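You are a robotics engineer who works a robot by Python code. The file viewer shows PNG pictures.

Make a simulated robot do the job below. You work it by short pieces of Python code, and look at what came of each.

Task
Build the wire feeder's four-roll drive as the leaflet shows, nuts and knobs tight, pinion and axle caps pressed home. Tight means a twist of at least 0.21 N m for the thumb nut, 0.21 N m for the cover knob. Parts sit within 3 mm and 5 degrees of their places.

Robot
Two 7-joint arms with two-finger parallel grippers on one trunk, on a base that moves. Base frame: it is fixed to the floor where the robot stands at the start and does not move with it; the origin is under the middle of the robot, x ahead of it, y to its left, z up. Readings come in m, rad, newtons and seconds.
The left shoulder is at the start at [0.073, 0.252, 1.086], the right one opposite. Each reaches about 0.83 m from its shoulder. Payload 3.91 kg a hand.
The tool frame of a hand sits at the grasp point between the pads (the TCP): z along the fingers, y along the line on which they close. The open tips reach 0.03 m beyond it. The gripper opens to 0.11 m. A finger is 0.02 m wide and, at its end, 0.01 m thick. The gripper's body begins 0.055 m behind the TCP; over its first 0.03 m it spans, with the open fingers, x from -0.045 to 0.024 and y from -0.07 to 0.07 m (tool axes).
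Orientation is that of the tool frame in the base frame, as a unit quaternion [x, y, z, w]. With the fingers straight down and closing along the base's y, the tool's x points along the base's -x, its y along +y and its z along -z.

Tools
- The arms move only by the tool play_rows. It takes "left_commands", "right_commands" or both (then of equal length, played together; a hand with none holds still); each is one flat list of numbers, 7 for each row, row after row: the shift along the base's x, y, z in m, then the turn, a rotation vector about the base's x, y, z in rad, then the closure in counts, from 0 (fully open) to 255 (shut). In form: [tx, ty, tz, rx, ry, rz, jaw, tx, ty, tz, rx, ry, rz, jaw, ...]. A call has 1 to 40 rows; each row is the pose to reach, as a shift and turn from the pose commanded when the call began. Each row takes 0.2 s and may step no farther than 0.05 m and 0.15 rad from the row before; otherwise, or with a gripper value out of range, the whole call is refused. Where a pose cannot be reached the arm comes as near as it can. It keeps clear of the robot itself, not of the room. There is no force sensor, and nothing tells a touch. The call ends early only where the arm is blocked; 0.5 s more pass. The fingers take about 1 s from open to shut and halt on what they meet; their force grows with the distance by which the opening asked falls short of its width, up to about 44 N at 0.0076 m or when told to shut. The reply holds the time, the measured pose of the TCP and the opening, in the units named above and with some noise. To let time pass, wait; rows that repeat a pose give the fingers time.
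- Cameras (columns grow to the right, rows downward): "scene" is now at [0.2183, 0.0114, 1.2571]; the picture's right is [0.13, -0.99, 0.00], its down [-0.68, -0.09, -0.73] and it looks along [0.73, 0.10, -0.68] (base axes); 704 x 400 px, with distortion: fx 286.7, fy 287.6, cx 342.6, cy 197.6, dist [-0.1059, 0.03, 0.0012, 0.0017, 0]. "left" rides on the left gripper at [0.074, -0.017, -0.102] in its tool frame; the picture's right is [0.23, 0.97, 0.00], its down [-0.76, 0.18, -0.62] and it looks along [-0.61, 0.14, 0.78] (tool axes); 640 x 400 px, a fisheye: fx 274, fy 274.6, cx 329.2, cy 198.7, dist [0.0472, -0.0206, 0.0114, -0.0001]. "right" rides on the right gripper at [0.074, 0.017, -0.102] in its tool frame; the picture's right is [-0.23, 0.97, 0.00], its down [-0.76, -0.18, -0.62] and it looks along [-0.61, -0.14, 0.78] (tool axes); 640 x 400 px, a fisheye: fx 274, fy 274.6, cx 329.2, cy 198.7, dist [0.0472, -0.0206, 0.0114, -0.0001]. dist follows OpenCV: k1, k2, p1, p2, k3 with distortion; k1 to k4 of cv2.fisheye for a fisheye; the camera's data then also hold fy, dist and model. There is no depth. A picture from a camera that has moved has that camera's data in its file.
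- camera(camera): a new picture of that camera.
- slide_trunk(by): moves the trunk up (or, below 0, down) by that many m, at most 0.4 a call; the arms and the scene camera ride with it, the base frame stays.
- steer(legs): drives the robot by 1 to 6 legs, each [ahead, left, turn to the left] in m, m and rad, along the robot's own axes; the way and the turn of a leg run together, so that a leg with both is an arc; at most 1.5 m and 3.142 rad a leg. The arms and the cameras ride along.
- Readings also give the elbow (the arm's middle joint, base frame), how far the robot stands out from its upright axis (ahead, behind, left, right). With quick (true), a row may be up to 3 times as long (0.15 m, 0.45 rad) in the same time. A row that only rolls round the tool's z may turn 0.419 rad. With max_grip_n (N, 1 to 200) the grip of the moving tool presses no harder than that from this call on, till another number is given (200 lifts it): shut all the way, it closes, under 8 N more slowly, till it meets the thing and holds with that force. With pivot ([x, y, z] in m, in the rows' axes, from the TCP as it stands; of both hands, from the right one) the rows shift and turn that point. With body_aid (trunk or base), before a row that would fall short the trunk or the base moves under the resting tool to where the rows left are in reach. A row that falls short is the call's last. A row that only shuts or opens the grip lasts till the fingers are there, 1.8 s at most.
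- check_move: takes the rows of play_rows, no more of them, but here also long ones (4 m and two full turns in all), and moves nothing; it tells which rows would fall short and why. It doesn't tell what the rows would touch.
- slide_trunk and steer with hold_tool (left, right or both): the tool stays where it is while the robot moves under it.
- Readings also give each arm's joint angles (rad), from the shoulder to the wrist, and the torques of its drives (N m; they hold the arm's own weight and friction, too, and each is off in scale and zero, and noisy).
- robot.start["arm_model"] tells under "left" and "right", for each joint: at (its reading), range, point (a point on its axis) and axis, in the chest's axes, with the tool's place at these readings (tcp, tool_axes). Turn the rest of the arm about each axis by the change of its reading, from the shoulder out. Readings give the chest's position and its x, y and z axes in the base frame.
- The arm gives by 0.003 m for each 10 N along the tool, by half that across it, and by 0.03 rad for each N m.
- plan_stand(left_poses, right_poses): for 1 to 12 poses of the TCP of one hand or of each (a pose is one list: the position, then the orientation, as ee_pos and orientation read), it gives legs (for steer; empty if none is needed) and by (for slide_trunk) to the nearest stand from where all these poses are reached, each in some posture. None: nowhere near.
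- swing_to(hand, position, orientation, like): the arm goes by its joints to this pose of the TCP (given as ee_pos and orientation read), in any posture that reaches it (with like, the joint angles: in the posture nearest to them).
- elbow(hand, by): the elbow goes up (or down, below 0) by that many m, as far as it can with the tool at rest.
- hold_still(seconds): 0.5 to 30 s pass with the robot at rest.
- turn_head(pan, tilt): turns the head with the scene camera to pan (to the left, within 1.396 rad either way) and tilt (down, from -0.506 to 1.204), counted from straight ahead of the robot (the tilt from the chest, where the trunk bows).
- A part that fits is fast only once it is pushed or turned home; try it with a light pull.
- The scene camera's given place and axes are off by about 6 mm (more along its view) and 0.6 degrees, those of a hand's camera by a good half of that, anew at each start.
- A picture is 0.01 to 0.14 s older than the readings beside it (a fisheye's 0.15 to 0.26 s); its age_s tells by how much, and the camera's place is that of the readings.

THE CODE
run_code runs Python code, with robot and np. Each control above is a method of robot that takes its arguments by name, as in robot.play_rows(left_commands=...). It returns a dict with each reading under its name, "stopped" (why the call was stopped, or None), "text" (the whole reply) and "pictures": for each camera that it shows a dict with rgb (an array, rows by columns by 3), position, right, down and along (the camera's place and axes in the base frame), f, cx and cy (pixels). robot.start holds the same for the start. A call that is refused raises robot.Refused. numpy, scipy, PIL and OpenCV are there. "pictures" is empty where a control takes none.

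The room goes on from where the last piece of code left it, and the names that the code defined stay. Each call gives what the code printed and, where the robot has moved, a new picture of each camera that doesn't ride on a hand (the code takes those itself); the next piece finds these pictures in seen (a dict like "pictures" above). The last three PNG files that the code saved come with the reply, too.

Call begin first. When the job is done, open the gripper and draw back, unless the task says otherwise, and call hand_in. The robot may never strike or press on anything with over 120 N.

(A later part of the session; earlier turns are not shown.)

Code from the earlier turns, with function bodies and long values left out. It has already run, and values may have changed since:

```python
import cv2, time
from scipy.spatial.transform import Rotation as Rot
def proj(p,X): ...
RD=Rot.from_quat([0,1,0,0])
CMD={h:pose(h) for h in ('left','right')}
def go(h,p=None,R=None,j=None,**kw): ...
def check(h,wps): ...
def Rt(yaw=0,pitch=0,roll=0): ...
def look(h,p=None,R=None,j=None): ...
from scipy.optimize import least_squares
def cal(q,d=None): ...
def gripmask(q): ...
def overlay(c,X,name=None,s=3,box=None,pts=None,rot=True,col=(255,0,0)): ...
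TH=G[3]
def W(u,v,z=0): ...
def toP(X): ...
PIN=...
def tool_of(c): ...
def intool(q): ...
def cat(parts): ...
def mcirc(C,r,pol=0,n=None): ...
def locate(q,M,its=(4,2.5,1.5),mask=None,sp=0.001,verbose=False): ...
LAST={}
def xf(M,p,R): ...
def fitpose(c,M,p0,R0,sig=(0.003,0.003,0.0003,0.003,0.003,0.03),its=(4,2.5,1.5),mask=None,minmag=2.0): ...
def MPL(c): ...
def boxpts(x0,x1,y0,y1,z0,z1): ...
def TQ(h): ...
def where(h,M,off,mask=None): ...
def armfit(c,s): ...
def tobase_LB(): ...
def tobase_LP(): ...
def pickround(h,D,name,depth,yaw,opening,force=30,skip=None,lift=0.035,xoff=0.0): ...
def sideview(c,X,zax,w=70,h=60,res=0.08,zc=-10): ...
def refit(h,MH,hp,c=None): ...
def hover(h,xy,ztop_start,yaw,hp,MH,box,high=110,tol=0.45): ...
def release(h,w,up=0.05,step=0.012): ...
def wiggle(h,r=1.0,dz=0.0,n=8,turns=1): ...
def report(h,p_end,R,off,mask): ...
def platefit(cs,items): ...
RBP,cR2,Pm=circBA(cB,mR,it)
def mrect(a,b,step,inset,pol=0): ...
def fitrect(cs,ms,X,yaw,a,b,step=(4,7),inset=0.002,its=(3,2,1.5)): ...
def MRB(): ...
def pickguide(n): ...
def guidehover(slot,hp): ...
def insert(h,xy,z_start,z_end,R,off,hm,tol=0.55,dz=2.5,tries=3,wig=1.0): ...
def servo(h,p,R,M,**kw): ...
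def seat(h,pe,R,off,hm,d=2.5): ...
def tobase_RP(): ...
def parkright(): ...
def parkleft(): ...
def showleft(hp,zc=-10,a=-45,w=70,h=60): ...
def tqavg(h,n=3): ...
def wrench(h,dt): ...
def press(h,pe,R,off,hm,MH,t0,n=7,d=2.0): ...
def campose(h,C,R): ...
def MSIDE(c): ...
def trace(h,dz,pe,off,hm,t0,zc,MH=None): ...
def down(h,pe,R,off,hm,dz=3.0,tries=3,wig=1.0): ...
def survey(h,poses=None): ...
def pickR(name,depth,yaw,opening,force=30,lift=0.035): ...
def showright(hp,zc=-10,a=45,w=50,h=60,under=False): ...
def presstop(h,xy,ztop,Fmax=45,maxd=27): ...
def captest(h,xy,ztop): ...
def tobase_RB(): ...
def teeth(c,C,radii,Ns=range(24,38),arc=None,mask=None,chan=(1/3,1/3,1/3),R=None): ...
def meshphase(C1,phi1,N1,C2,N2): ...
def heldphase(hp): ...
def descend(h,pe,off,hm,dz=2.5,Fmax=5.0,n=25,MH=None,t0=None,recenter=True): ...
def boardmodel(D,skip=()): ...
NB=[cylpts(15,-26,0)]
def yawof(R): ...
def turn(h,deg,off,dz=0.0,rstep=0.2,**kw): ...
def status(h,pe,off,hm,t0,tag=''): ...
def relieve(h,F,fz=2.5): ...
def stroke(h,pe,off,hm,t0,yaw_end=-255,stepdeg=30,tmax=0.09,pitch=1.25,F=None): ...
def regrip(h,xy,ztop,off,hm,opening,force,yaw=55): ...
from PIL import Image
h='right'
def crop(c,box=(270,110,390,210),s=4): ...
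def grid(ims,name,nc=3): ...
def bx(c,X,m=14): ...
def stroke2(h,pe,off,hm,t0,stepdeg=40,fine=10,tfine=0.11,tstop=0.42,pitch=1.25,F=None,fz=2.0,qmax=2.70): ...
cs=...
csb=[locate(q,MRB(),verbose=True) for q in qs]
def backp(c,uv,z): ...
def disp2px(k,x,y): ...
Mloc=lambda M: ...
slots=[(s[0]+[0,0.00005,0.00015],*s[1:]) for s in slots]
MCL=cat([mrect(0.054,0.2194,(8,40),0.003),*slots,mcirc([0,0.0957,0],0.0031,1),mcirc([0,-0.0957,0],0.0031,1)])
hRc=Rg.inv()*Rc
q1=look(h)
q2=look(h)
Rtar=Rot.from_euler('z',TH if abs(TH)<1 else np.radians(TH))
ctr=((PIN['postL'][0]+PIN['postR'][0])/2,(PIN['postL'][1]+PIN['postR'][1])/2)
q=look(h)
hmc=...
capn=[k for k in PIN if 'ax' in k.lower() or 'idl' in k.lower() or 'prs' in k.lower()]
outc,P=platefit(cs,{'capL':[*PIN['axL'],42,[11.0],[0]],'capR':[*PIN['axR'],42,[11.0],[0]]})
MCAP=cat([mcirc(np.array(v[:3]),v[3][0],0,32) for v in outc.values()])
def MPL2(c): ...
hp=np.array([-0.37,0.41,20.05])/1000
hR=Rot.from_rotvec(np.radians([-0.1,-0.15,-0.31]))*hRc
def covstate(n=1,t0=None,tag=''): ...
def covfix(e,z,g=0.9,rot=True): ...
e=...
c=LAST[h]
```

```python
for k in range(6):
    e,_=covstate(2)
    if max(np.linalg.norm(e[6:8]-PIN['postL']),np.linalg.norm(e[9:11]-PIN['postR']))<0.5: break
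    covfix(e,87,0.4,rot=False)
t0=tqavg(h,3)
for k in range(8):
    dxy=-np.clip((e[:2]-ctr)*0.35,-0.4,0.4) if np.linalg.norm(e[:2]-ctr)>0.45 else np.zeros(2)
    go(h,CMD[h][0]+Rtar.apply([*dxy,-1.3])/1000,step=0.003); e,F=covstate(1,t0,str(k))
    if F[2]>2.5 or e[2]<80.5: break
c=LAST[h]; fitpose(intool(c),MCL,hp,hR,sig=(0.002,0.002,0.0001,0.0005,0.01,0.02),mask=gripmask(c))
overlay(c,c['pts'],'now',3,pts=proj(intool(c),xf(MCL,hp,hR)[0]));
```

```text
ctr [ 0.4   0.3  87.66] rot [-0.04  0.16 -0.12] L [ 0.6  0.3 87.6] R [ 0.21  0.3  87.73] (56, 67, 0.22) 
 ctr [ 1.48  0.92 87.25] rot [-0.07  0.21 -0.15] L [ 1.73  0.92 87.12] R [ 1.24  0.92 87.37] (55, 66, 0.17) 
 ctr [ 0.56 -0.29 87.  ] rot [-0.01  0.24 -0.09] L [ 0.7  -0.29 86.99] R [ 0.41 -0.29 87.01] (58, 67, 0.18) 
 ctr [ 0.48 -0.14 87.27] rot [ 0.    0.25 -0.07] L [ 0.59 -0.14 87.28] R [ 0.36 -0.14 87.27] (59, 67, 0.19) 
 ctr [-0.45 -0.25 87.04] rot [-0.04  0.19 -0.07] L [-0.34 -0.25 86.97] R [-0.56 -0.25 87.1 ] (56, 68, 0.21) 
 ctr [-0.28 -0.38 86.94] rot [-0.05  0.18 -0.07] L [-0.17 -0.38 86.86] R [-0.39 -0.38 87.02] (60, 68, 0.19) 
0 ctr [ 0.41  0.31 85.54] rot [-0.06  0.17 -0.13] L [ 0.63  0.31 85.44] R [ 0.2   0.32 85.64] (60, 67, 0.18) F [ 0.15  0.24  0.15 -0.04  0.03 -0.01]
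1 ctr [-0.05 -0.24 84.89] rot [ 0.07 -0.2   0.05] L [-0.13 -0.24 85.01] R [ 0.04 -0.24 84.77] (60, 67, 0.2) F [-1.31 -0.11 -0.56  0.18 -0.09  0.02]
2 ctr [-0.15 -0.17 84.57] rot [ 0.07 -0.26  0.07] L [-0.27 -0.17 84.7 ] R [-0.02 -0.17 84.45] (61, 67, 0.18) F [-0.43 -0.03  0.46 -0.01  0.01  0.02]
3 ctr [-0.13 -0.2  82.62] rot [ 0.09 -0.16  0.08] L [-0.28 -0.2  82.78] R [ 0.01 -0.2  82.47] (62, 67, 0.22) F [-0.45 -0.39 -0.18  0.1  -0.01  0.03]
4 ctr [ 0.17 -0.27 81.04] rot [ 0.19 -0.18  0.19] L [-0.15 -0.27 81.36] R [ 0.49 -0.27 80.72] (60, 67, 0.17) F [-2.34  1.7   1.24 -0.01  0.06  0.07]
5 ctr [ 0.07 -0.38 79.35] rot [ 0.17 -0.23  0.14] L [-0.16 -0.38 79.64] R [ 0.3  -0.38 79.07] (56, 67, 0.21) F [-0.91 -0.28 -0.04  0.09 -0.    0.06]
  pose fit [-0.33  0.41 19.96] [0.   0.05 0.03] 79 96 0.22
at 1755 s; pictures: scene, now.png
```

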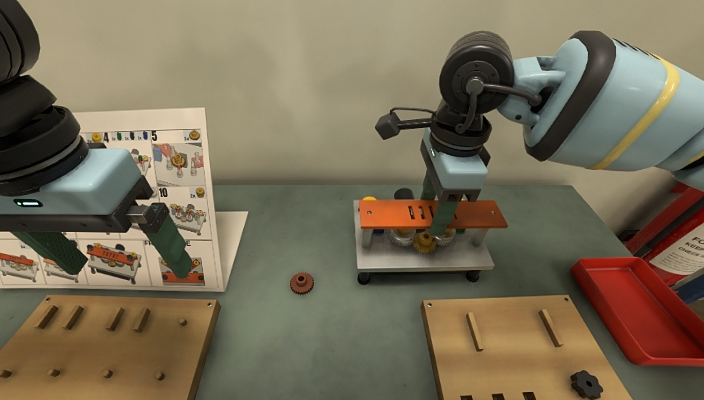

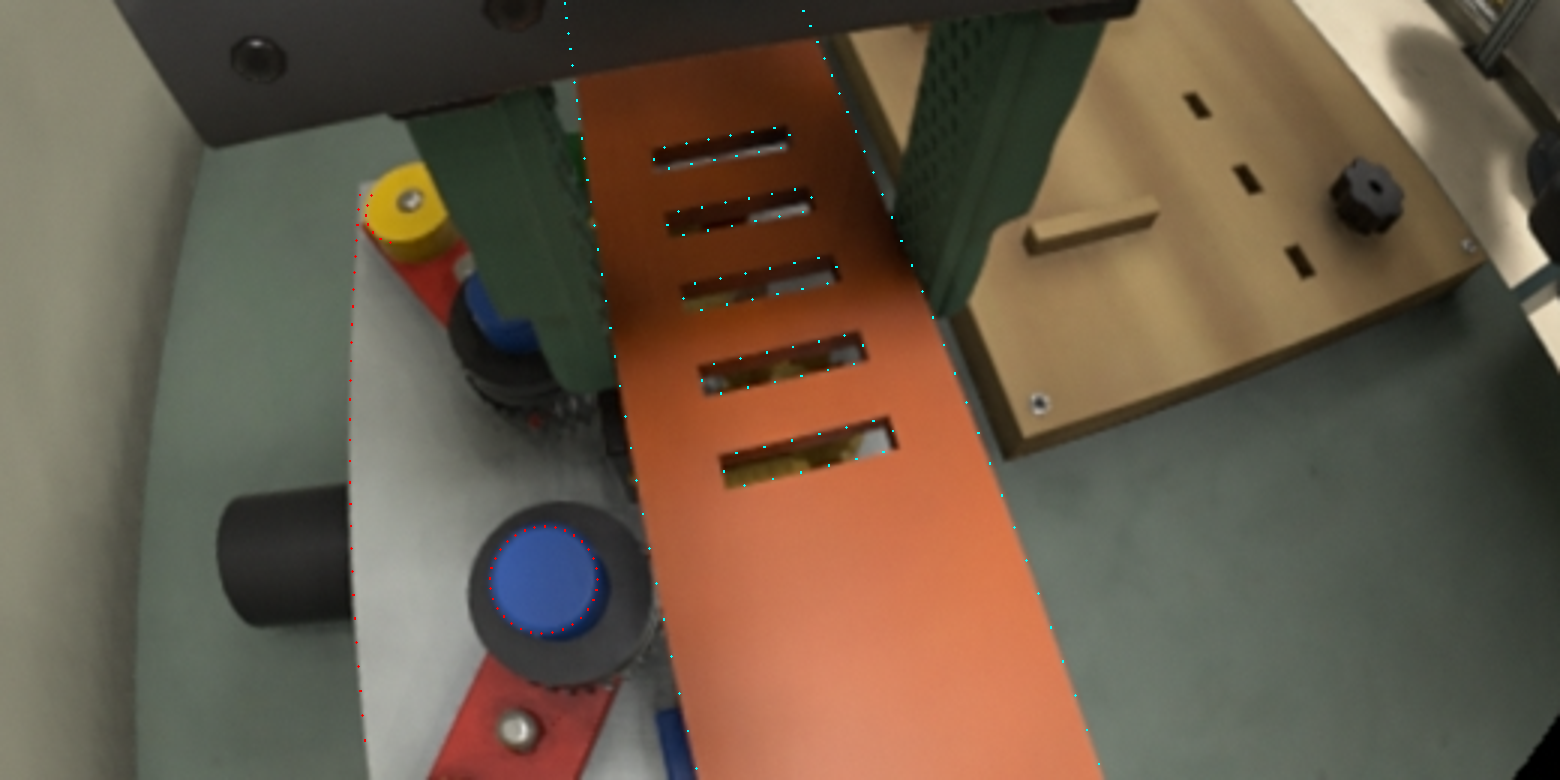

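```python
for k in range(14):
    dxy=np.clip(Rtar.inv().apply(F[:3])[:2]/8,-0.4,0.4) if np.linalg.norm(F[:2])>2.5 else np.zeros(2)
    dz=-2.0 if e[2]>69.5 else -1.0
    go(h,CMD[h][0]+Rtar.apply([*dxy,dz])/1000,step=0.003); e,F=covstate(1,t0,str(k))
    if F[2]>4.5 or e[2]<62.5: break
c=LAST[h]; fitpose(intool(c),MCL,hp,hR,sig=(0.002,0.002,0.002,0.0005,0.01,0.02),mask=gripmask(c))
overlay(c,c['pts'],'now',3,pts=proj(intool(c),xf(MCL,hp,hR)[0]));
```

```text
0 ctr [ 0.03 -0.25 77.14] rot [ 0.16 -0.24  0.11] L [-0.15 -0.25 77.41] R [ 0.21 -0.25 76.87] (57, 65, 0.2) F [-0.68 -0.89 -0.    0.17 -0.01  0.04]
1 ctr [-0.13 -0.05 75.85] rot [ 0.07 -0.26  0.07] L [-0.26 -0.05 75.97] R [-0.01 -0.05 75.73] (56, 65, 0.22) F [-0.14  0.69  0.41 -0.13  0.06  0.02]
2 ctr [-0.03 -0.35 73.32] rot [ 0.21 -0.27  0.14] L [-0.26 -0.35 73.67] R [ 0.21 -0.35 72.97] (56, 64, 0.21) F [-0.36 -0.48 -0.04  0.07  0.01  0.02]
3 ctr [-0.59 -0.65 70.05] rot [ 0.17 -0.29  0.04] L [-0.65 -0.65 70.33] R [-0.53 -0.65 69.77] (57, 64, 0.17) F [ 0.25 -0.46  0.14  0.07  0.02  0.01]
4 ctr [-0.56 -0.68 68.67] rot [ 0.13 -0.24  0.07] L [-0.69 -0.68 68.88] R [-0.44 -0.68 68.46] (52, 62, 0.19) F [ 0.53  0.72  0.06 -0.13  0.11 -0.01]
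5 ctr [-0.53 -0.67 68.67] rot [ 0.13 -0.24  0.06] L [-0.63 -0.67 68.89] R [-0.42 -0.67 68.46] (53, 62, 0.19) F [ 0.37 -0.05  0.12 -0.01  0.08  0.  ]
6 ctr [-0.24 -0.67 67.16] rot [ 0.12 -0.26 -0.  ] L [-0.23 -0.67 67.37] R [-0.24 -0.67 66.95] (54, 63, 0.19) F [ 0.66  0.2   0.02 -0.03  0.14 -0.  ]
7 ctr [-0.27 -0.56 66.69] rot [-0.22 -0.26  0.08] L [-0.41 -0.56 66.32] R [-0.14 -0.56 67.05] (54, 63, 0.16) F [ 0.85  1.16  2.64 -0.29  0.1   0.02]
8 ctr [-0.31 -0.59 66.7 ] rot [-0.2  -0.31  0.09] L [-0.46 -0.59 66.36] R [-0.17 -0.59 67.03] (55, 63, 0.18) F [ 0.58  0.34  5.99 -0.2   0.09  0.02]
  pose fit [-0.36  0.45 19.95] [0.   0.09 0.01] 78 93 0.22
at 1768 s; pictures: scene, now.png
```

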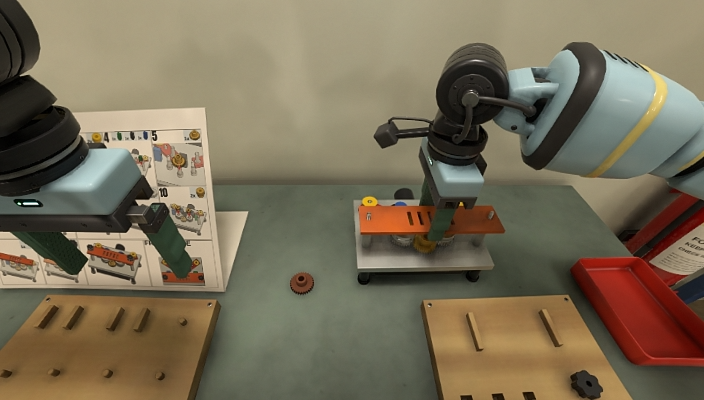

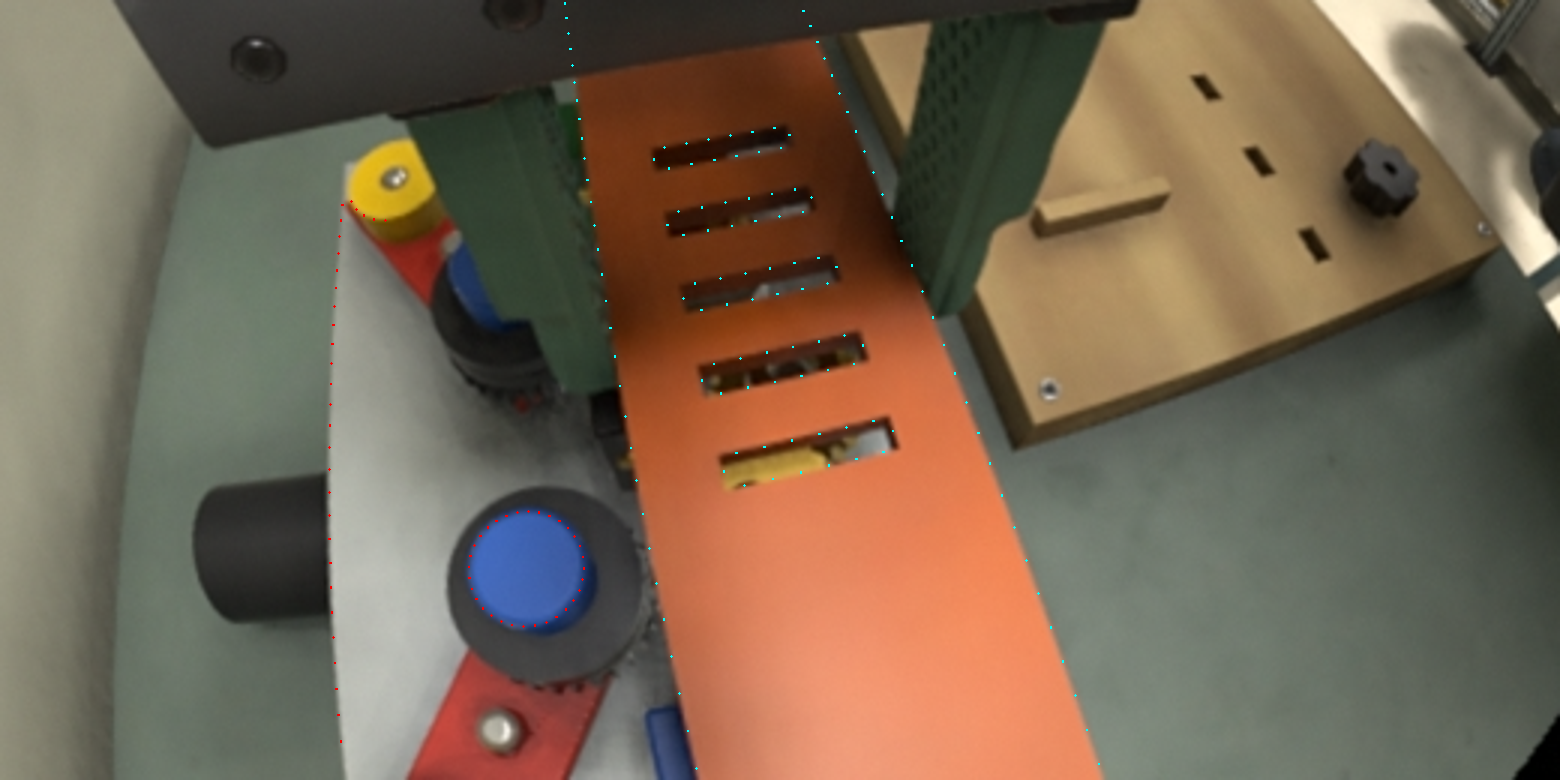

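```python
go(h,CMD[h][0]+[0,0,0.0012],step=0.003); release(h,66,0.06)
MCW=xf(MCL,W(*ctr,66.3),Rtar)
def covmask(c,extra=[]):
    m=np.ones((400,640),np.uint8)
    for y0 in np.linspace(-110,88,10):
        pts=Rtar.apply(boxpts(-27.5,27.5,y0,y0+22,-6,0))+W(*ctr,66.3)
        cv2.fillConvexPoly(m,cv2.convexHull(proj(c,pts).astype(np.int32)),0)
    return cv2.erode(m,np.ones((5,5),np.uint8))
poses=[(W(0,0,150),Rt(-80)),(W(0,-40,150),Rt(-40)),(W(10,0,150),Rt(10)),(W(-30,0,140),Rt(10,25)),(W(10,20,150),Rt(50)),(W(10,-60,150),Rt(10)),(W(10,60,150),Rt(10))]
print(check(h,poses))
qs=[look(h,p,R_) for p,R_ in poses]; csc=[locate(q,MPL2,mask=covmask(cal(q)),verbose=True) for q in qs]
xcv,Mv=fitrect(csc,[gripmask(c) for c in csc],W(*ctr,66.3),TH,0.054,0.2194,step=(6,20),inset=0.003); print(toP(xcv[:3]))
grid([overlay(c,Mv[0],None,2,box=(60,0,580,260)) for c in csc[1:]],'surv',2)
```

```text
every row is in reach
fit (66, 90, 0.2) [ 0.6 -0.2 -0.9] [ 0.06 -0.01 -0.04]
fit (133, 160, 0.2) [-0.2 -0.9 -1.6] [ 0.06 -0.02  0.06]
fit (125, 131, 0.14) [-0.6 -0.7 -1.4] [ 0.05 -0.03  0.08]
fit (84, 89, 0.13) [ 0.3  0.3 -0.6] [-0.04  0.09  0.03]
fit (150, 177, 0.16) [-0.4 -0.  -0.2] [ 0.11 -0.07  0.03]
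fit (148, 161, 0.18) [ 0.4 -0.9 -1.1] [ 0.   -0.08 -0.09]
fit (159, 174, 0.14) [ 1.3 -0.5 -1.2] [0.04 0.06 0.05]
[ 0.7573 -0.1462  0.9659] 9.57 [ 53.8 219.2] 275 0.19979384119936613
[-32.474   -0.5386  66.2576]
at 1783 s; pictures: scene, surv.png
```

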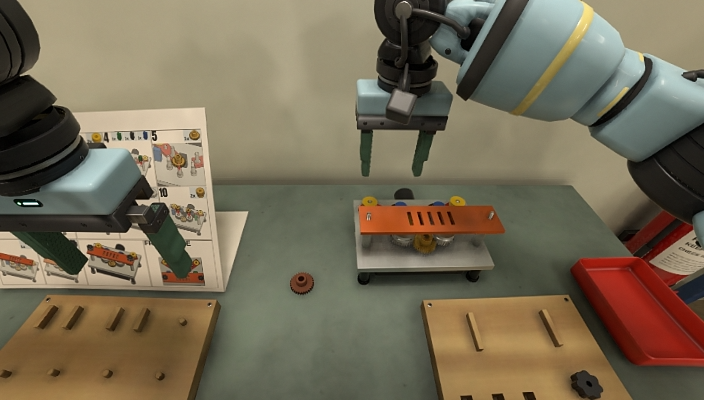

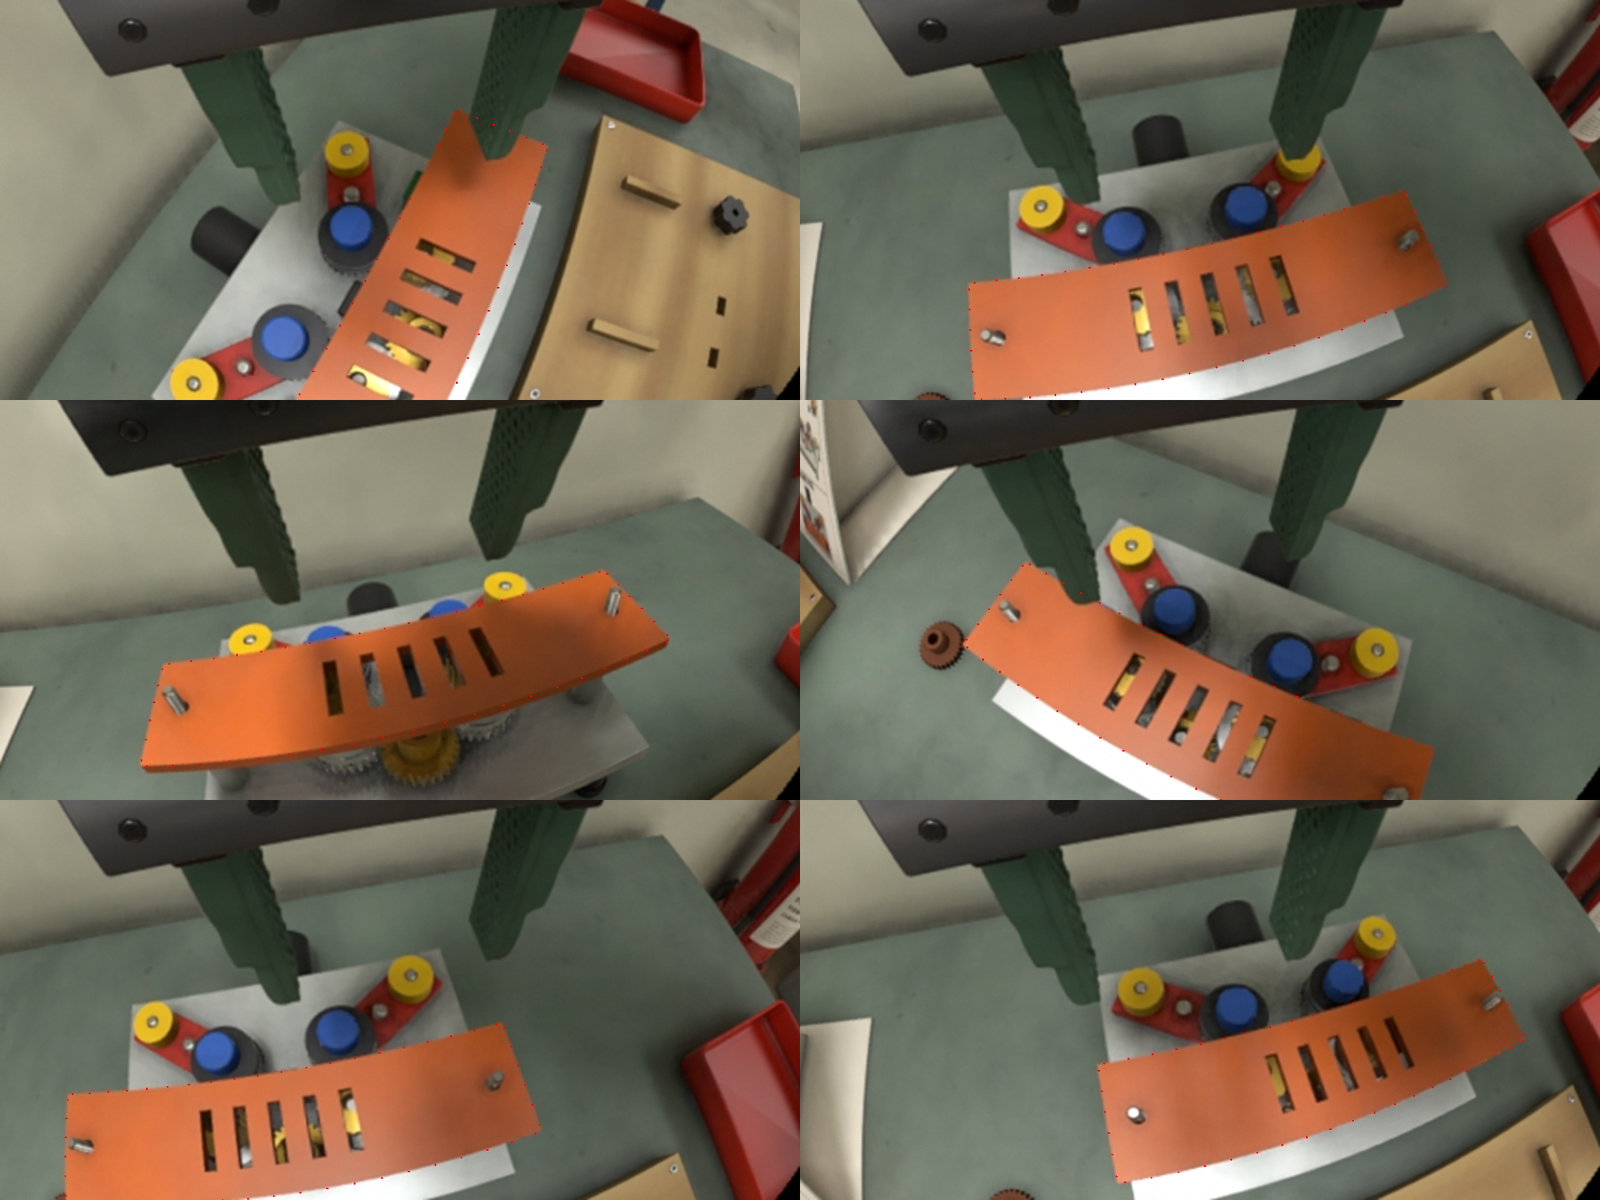

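```python
MPL_old=MPL
covC=xcv[:3].copy(); covR=Rot.from_euler('z',xcv[3])
def MPL(c):
    M=cat([MPL_old(c) if callable(MPL_old) else MPL_old,MCAP]); cam=np.array(c['position']); P=M[0]; keep=np.ones(len(P),bool)
    for z in (covC[2],covC[2]-0.006):
        t=(z-P[:,2])/(cam[2]-P[:,2]); L=covR.inv().apply(P+t[:,None]*(cam-P)-covC)
        keep&=~((t>-0.05)&(abs(L[:,0])<0.0295)&(abs(L[:,1])<0.1125))
    M=tuple(a[keep] for a in M)
    E=xf(mrect(0.054,0.2194,(8,30),0.003),covC,covR); Pe=E[0].copy()
    out_=covR.apply(np.array([[np.sign(p[0]),0,0] if abs(abs(p[0])-0.027)<1e-5 else [0,np.sign(p[1]),0] for p in mrect(0.054,0.2194,(8,30),0.003)[0]]))
    d=((cam-Pe)*out_).sum(1); Pe[d>0,2]-=0.006
    return cat([M,(Pe,*E[1:])])
for q in qs:
    c=locate(q,MPL,verbose=True)
ims=[]
for n in ('knobA','knobB'):
    for c in (csb[3],csb[4],csb[5],csb[2]):
        X=np.array(RBP[n][:3]); g=np.linspace(-0.022,0.022,300); P=np.array([[X[0]-a,X[1]-b,X[2]] for a in g for b in g]); uv=proj(c,P).astype(np.float32).reshape(300,300,2)
        im=cv2.remap(c['rgb'],uv[...,0],uv[...,1],cv2.INTER_CUBIC); ims.append((255*(im/255)**0.55).astype(np.uint8))
grid(ims,'knobs',4)
```

```text
fit (102, 133, 0.2) [ 0.9 -0.3 -0.5] [ 0.1   0.06 -0.03]
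fit (175, 202, 0.18) [-0.4 -1.  -1.4] [ 0.09 -0.06  0.09]
fit (190, 198, 0.15) [-0.5 -0.7 -1.2] [ 0.05 -0.01  0.07]
fit (146, 165, 0.17) [-0.6 -0.1 -0.4] [ 0.03 -0.01  0.01]
fit (190, 226, 0.16) [-0.1  0.1 -0. ] [ 0.08 -0.    0.02]
fit (201, 220, 0.18) [ 0.4 -0.7 -1. ] [-0.03 -0.07 -0.15]
fit (232, 249, 0.16) [ 1.4 -0.6 -1. ] [0.04 0.11 0.08]
at 1783 s; pictures: knobs.png
```

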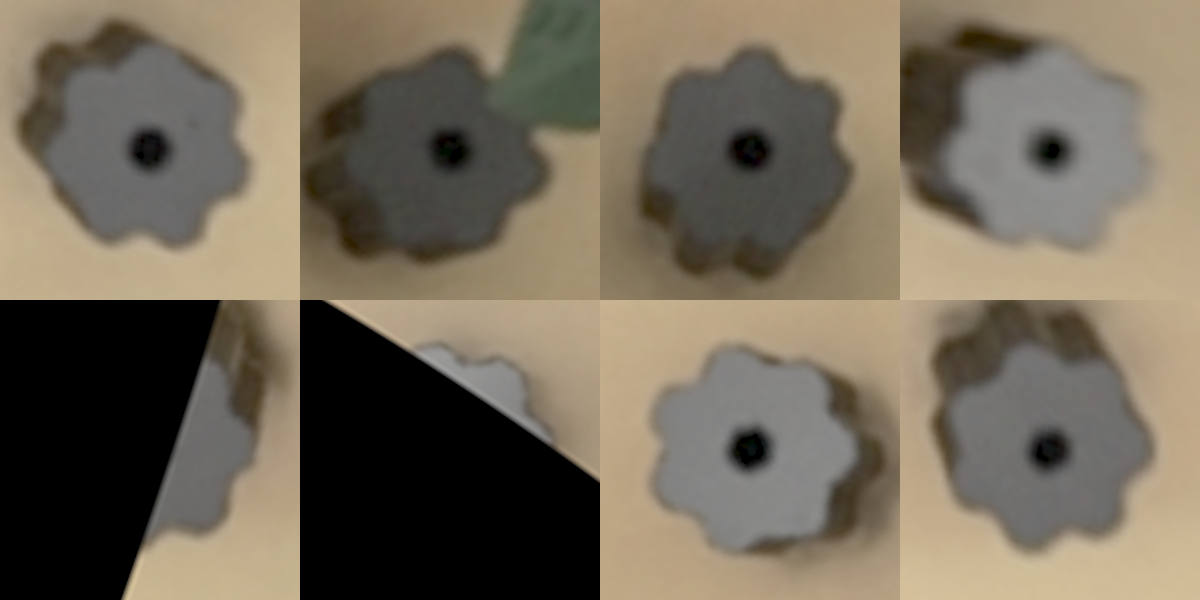

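```python
tobase_RB()
hp,MH=pickR('knobA',10,11.9,44,30)
q=look(h); hp,_=fitpose(intool(q),MH,hp,RD,sig=(0.001,0.001,0.0001,0.001,0.001,0.001),its=(2.5,1.5))
overlay(intool(q),xf(MH,hp,RD)[0],'now',6,box=(250,90,410,210));
```

```text
base [ 0.1006 -0.0978  0.161 ]
 servo [-0.77 -1.05 -1.48] [ 0.08 -0.16 -0.15] (76, 77, 0.1)
 servo [-0.79 -0.91  0.42] [ 0.05 -0.2  -0.12] (75, 77, 0.09)
 servo [0.15 0.24 0.28] [ 0.06 -0.11 -0.09] (74, 75, 0.1)
 servo [-0.89  0.42 -0.92] [ 0.06 -0.2  -0.13] (67, 72, 0.16)
 servo [0.72 0.77 0.05] [ 0.01 -0.21 -0.11] (69, 72, 0.14)
 servo [-0.08 -0.45  1.05] [ 0.01 -0.13 -0.16] (68, 72, 0.16)
 servo [-0.14 -0.4  -0.43] [ 0.03 -0.26 -0.14] (67, 72, 0.18)
gap 0.0277
fit (57, 57, 0.15) [0.1 0.9 1.2] [ 0.03 -0.    0.02]
top in tool [ 0.1069  0.1501 20.5276]
gap 0.0277
  pose fit [-0.05  0.78 20.47] [ 0. -0. -0.] 17 27 0.33
  pose fit [-0.18  0.67 20.46] [ 0. -0. -0.] 16 26 0.19
at 1801 s; pictures: scene, held.png, now.png
```

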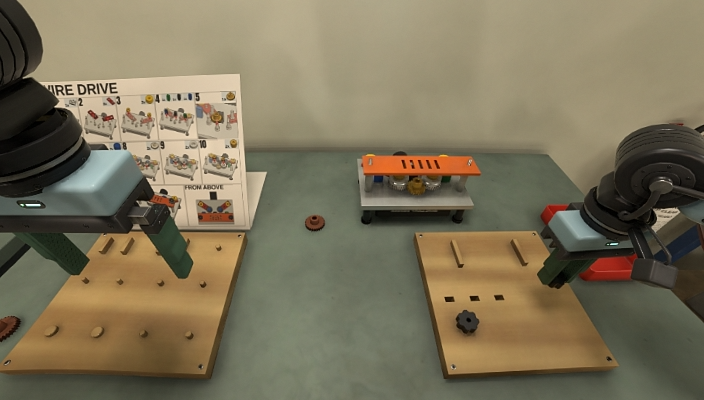

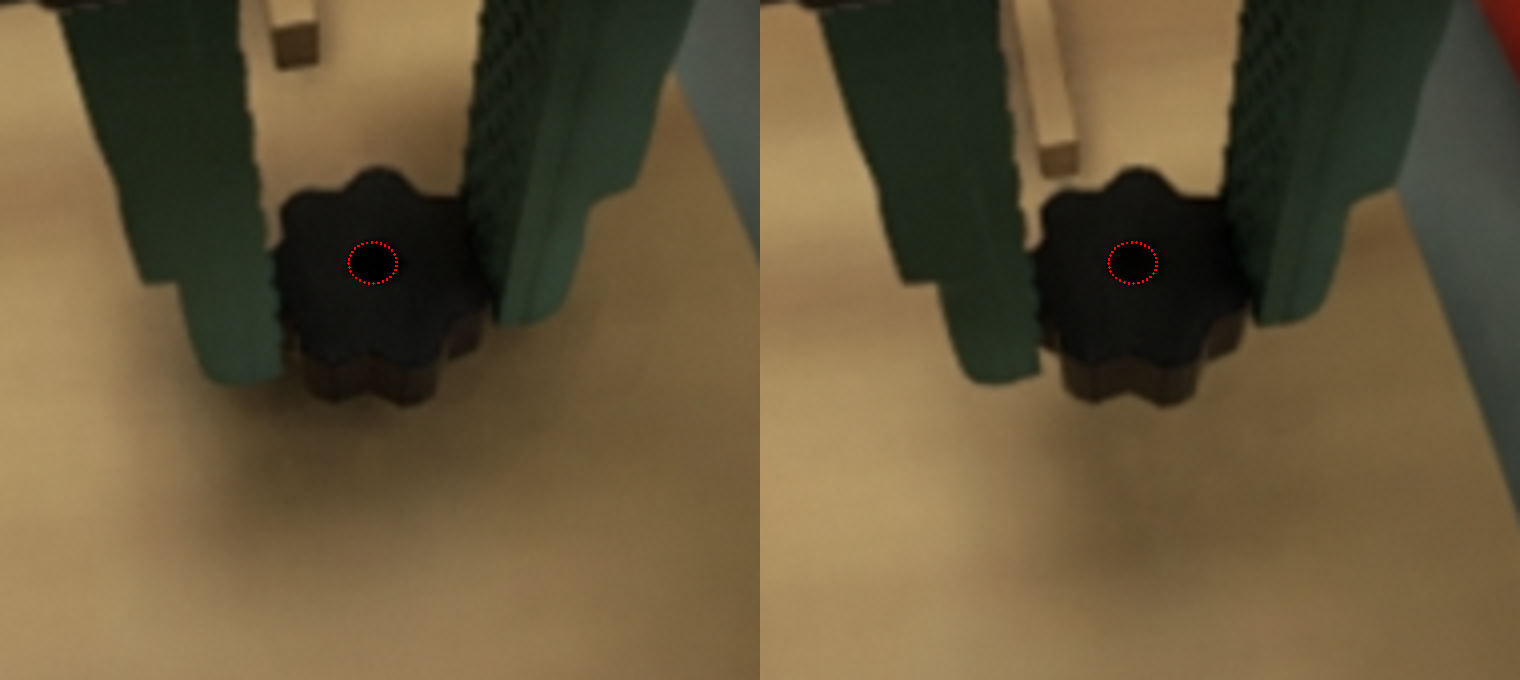

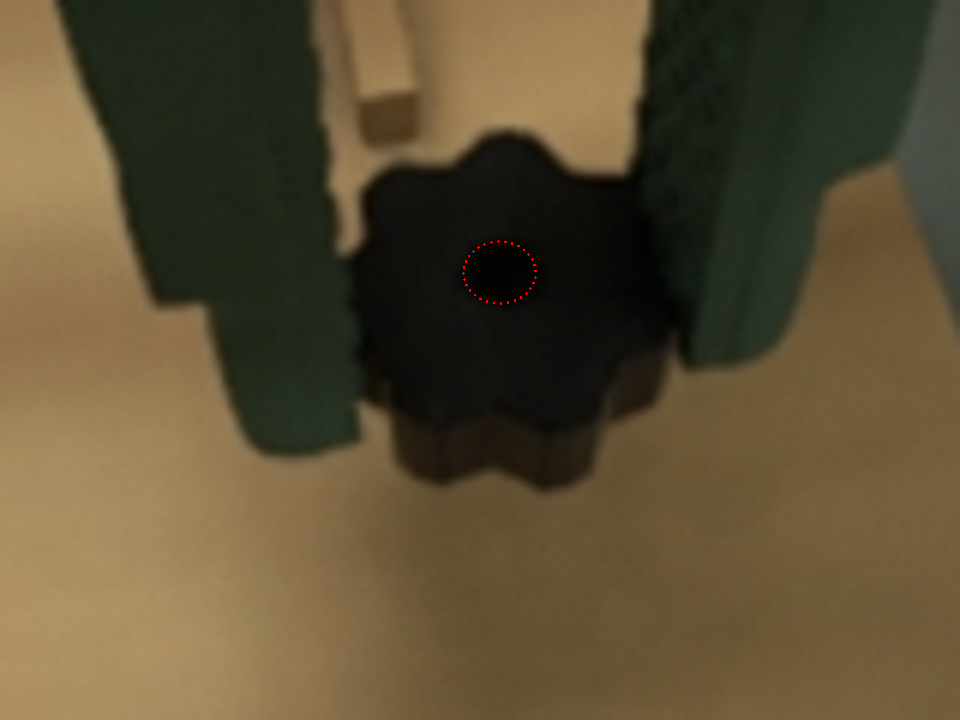

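```python
from scipy import ndimage as ndi
def knobhole(qs_,z,x0=0,y0=0.0004,name=None):
    g=np.linspace(-0.018,0.018,361); P=np.array([[x0+a,y0+b,z] for a in g for b in g]); ims=[]
    for q in qs_:
        uv=proj(intool(q),P).astype(np.float32).reshape(361,361,2); ims.append(cv2.remap(q['rgb'].astype(np.float32),uv[...,0],uv[...,1],cv2.INTER_CUBIC).mean(2))
    im=np.mean(ims,0); A,B=np.meshgrid(g,g,indexing='ij'); sel=(A**2+B**2<0.0075**2); a=A[sel][::7];b=B[sel][::7];v=im[sel][::7]
    def f(x): return (x[3]+(x[4]+x[6]*a*100+x[7]*b*100-x[3])/(1+np.exp(-(np.hypot(a-x[0],b-x[1])-x[2])/abs(x[5]))))-v
    s=least_squares(f,[0,0,0.0031,v.min(),np.percentile(v,70),0.0003,0,0],x_scale=[1e-3,1e-3,1e-3,1,1,1e-4,1,1]); x=s.x
    p=np.array([x0+x[0],y0+x[1],z]); print('hole',(p*1000).round(2),'r',round(x[2]*1000,2),'levels',x[3:5].round(1))
    if name:
        v_=np.clip(im/(2.2*x[4]),0,1)*255; v_=cv2.resize(v_.astype(np.uint8),None,fx=2,fy=2); v_=cv2.cvtColor(v_,cv2.COLOR_GRAY2RGB)
        for r in (3.15,15): cv2.circle(v_,(int((x[1]+0.018)*20000),int((x[0]+0.018)*20000)),int(r*20),(255,0,0),1)
        Image.fromarray(v_).save(name+'.png')
    return p
hp=knobhole([q,look(h),look(h)],0.0205,name='now')
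```

```text
hole [ 0.01  0.23 20.5 ] r 3.49 levels [ 2.7 14.8]
at 1802 s; pictures: scene, now.png
```

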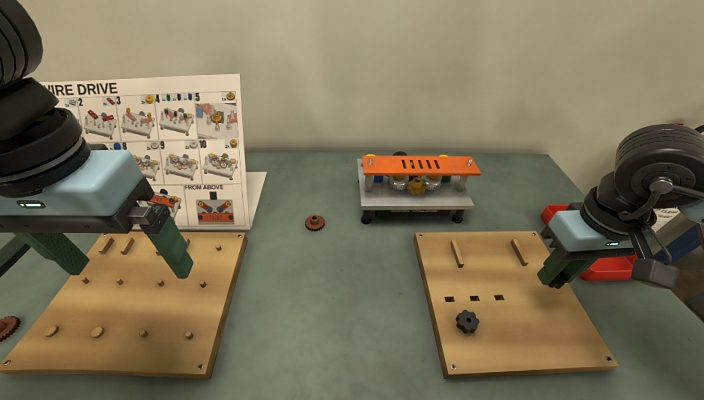

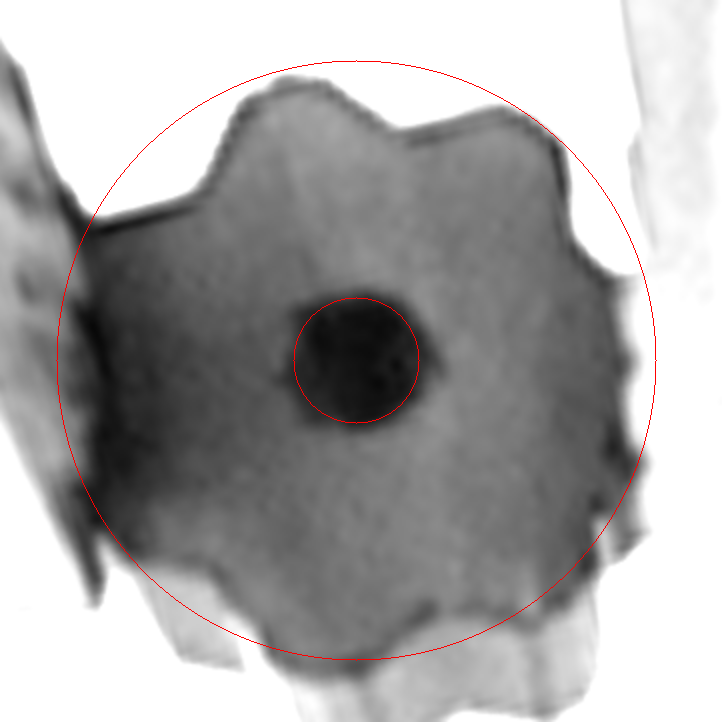

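```python
hp=np.array([0,0.0003,0.0205])
tobase_RP()
hp,hm,R=hover('right',PIN['postR'],100.5,50,hp,None,NB,high=120)
off=hp.copy(); pe=W(*PIN['postR'],86.3)
c=LAST[h]; print(c['sd']); knobhole([c,look(h)],0.0205)
overlay(c,c['pts'],'now',3);
```

```text
base [ 0.2269 -0.0881  0.165 ]
 servo [ 1.51 -0.36 -2.51] [ 0.11  0.12 -0.01] (38, 40, 0.1)
 servo [-0.13  0.32  0.21] [0.11 0.14 0.05] (37, 38, 0.14)
 servo [ 1.62 -0.16  0.94] [ 0.02  0.1  -0.02] (29, 33, 0.12)
 servo [-0.52  0.66  0.37] [0.15 0.08 0.01] (33, 35, 0.12)
 servo [ 0.42  0.85 -0.52] [ 0.12  0.13 -0.09] (32, 37, 0.18)
 servo [-0.51 -0.4   0.97] [ 0.05  0.12 -0.07] (31, 35, 0.15)
 servo [-0.44 -0.37 -0.04] [ 0.06  0.14 -0.05] (34, 35, 0.15)
[0.1957 0.1934 0.3656]
hole [-0.02  0.38 20.5 ] r 3.42 levels [ 3.6 15.8]
at 1817 s; pictures: scene, now.png
```

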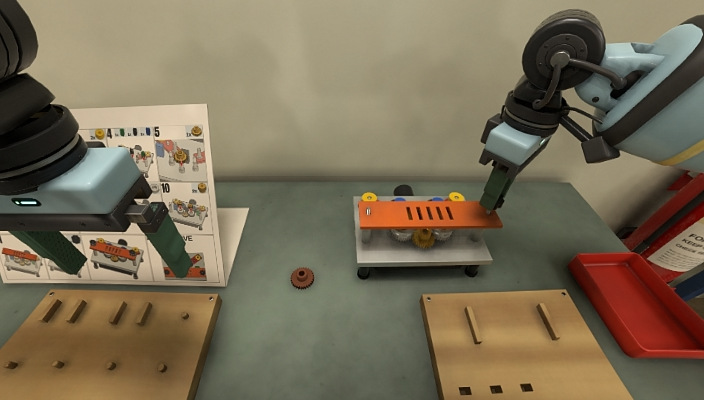

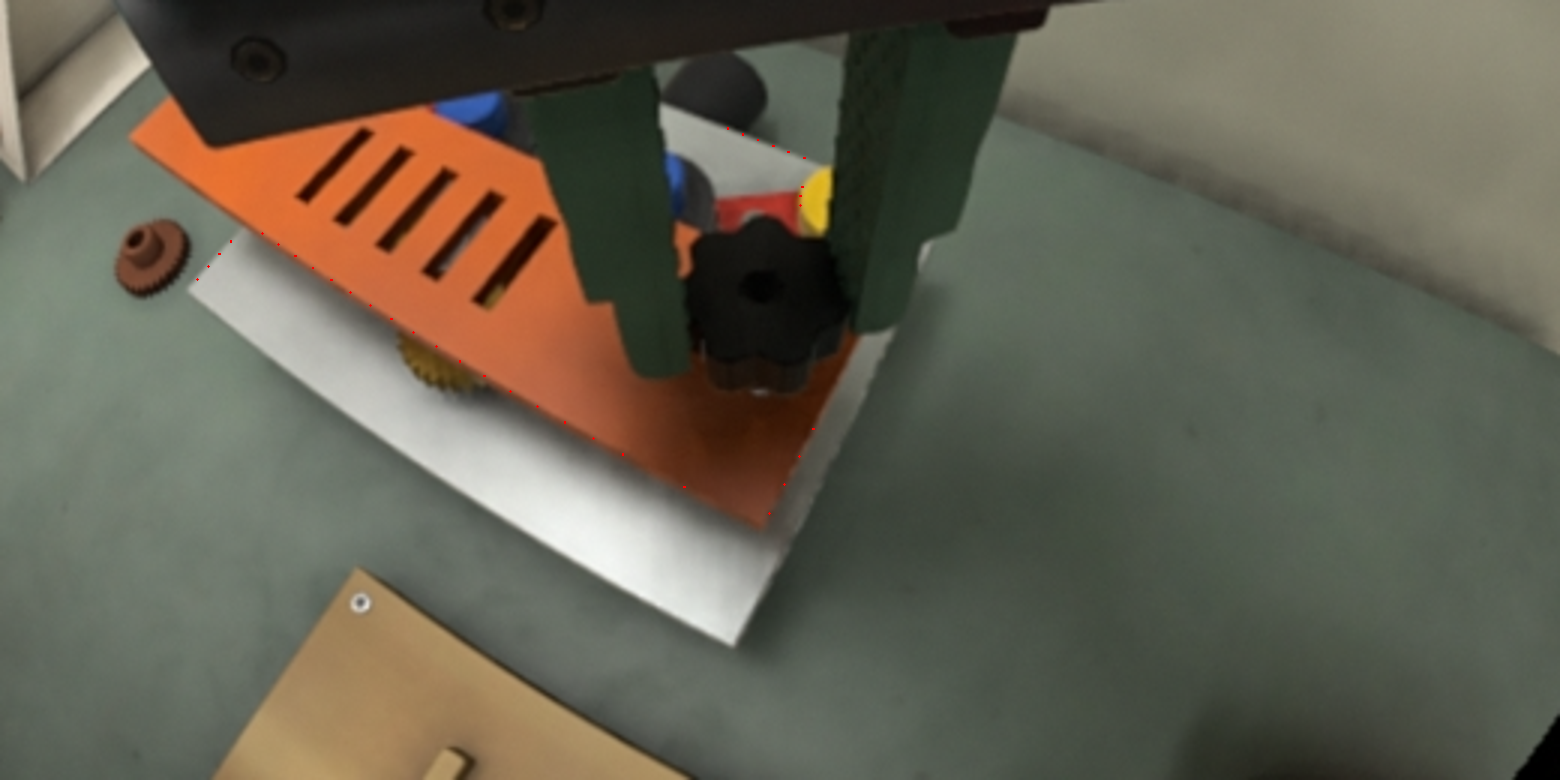

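```python
MPL3=MPL; MSL=xf(cat(slots),covC,covR)
def MPL(c): return cat([MPL3(c),MSL])
X,tR,c=where(h,MPL,off,hm); print((X-pe)*1000,c['fit'])
X,F,t0=descend(h,pe,off,hm,dz=1.8,Fmax=3.0)
overlay(LAST[h],LAST[h]['pts'],'now',3);
```

```text
[ 0.4997  0.537  14.3258] (61, 70, 0.16)
-1.8 hand [ 0.31  0.54 13.36]  F [-0.3 -0.8  1.3  0.1 -0.1  0. ]
-3.6 hand [ 0.33  0.58 13.37]  F [ 0.4 -0.3  4.5 -0.1  0.   0. ]
at 1821 s; pictures: scene, now.png
```

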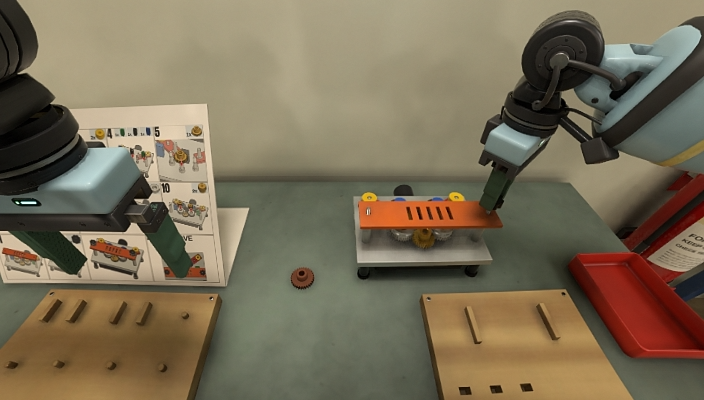

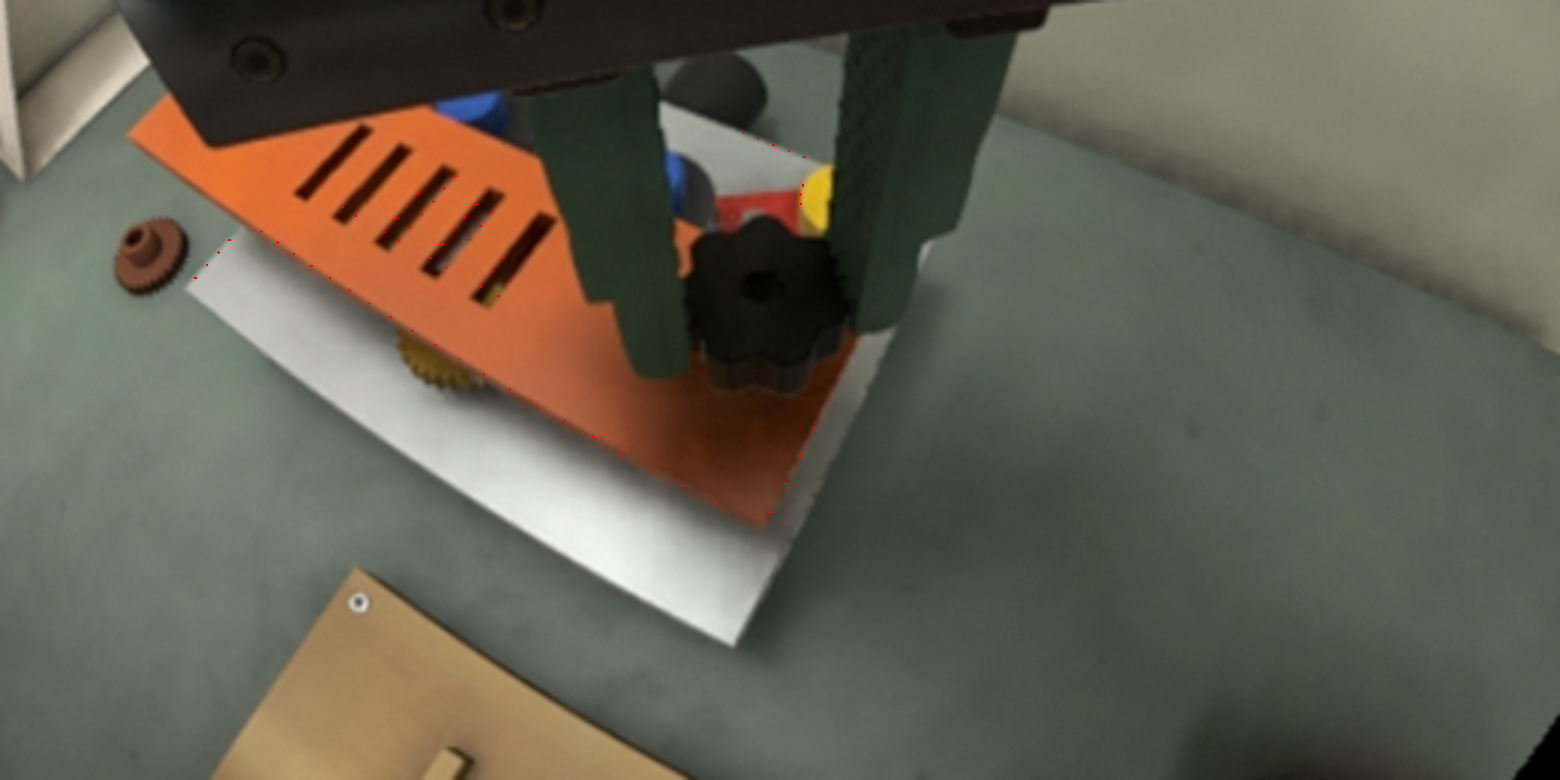

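```python
go(h,CMD[h][0]+[0,0,0.0035],step=0.003)
csc=[locate(q,MPL) for q in qs]
ims=[]
for pn in ('postR','postL'):
    Xs=np.vstack([mcirc(W(*PIN[pn],z),0.003,0,12)[0] for z in (66.3,78,80)])
    for c in csc[2:]:
        ce=proj(c,Xs).mean(0); b=(int(ce[0]-16),int(ce[1]-16),int(ce[0]+16),int(ce[1]+16)); ims.append(overlay(c,Xs,None,10,box=b))
grid(ims,'studs',5)
```

```text
at 1822 s; pictures: scene, studs.png
```

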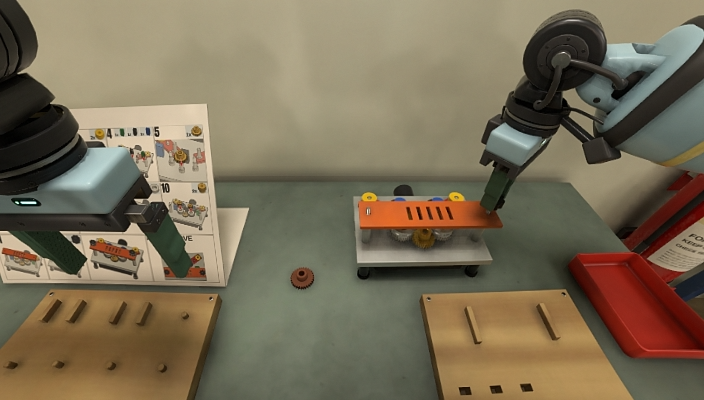

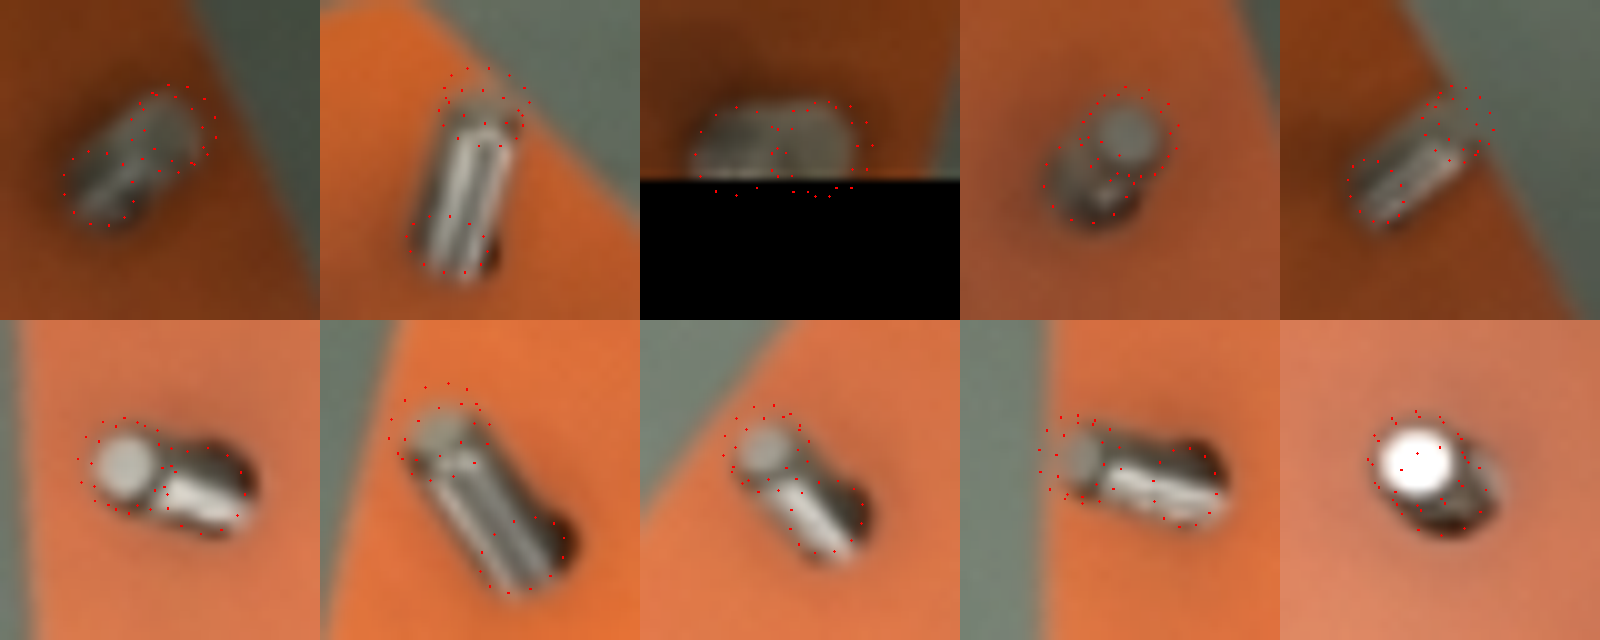

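```python
def finecentre(h,pe,off,hm,tol=0.3,n=8,g=0.45):
    for k in range(n):
        X=np.mean([where(h,MPL,off,hm)[0] for i in range(2)],0); e=(X-pe)*1000; print(' fine',e.round(2))
        if np.linalg.norm(e[:2])<tol: break
        go(h,CMD[h][0]-np.clip(e*[g,g,0],-0.5,0.5)/1000)
    return e
e=finecentre(h,pe,off,hm)
X,F,t0=descend(h,pe,off,hm,dz=1.2,Fmax=3.0)
overlay(LAST[h],LAST[h]['pts'],'now',3);
```

```text
fine [-0.73 -0.23 14.34]
 fine [ 0.4   0.06 13.33]
 fine [ 0.46  0.04 13.37]
 fine [-0.89  0.75 13.34]
 fine [-0.24  0.49 13.32]
 fine [-0.23  0.48 13.37]
 fine [ 0.08 -0.75 14.27]
 fine [ 0.14 -0.84 14.34]
-1.2 hand [-1.11 -1.08 14.37]  F [ 0.2  0.3  0.1 -0.   0.  -0. ]
-2.4 hand [ 0.16  1.1  13.18]  F [ 1.8  1.3  3.2 -0.3  0.3 -0. ]
at 1838 s; pictures: scene, now.png
```

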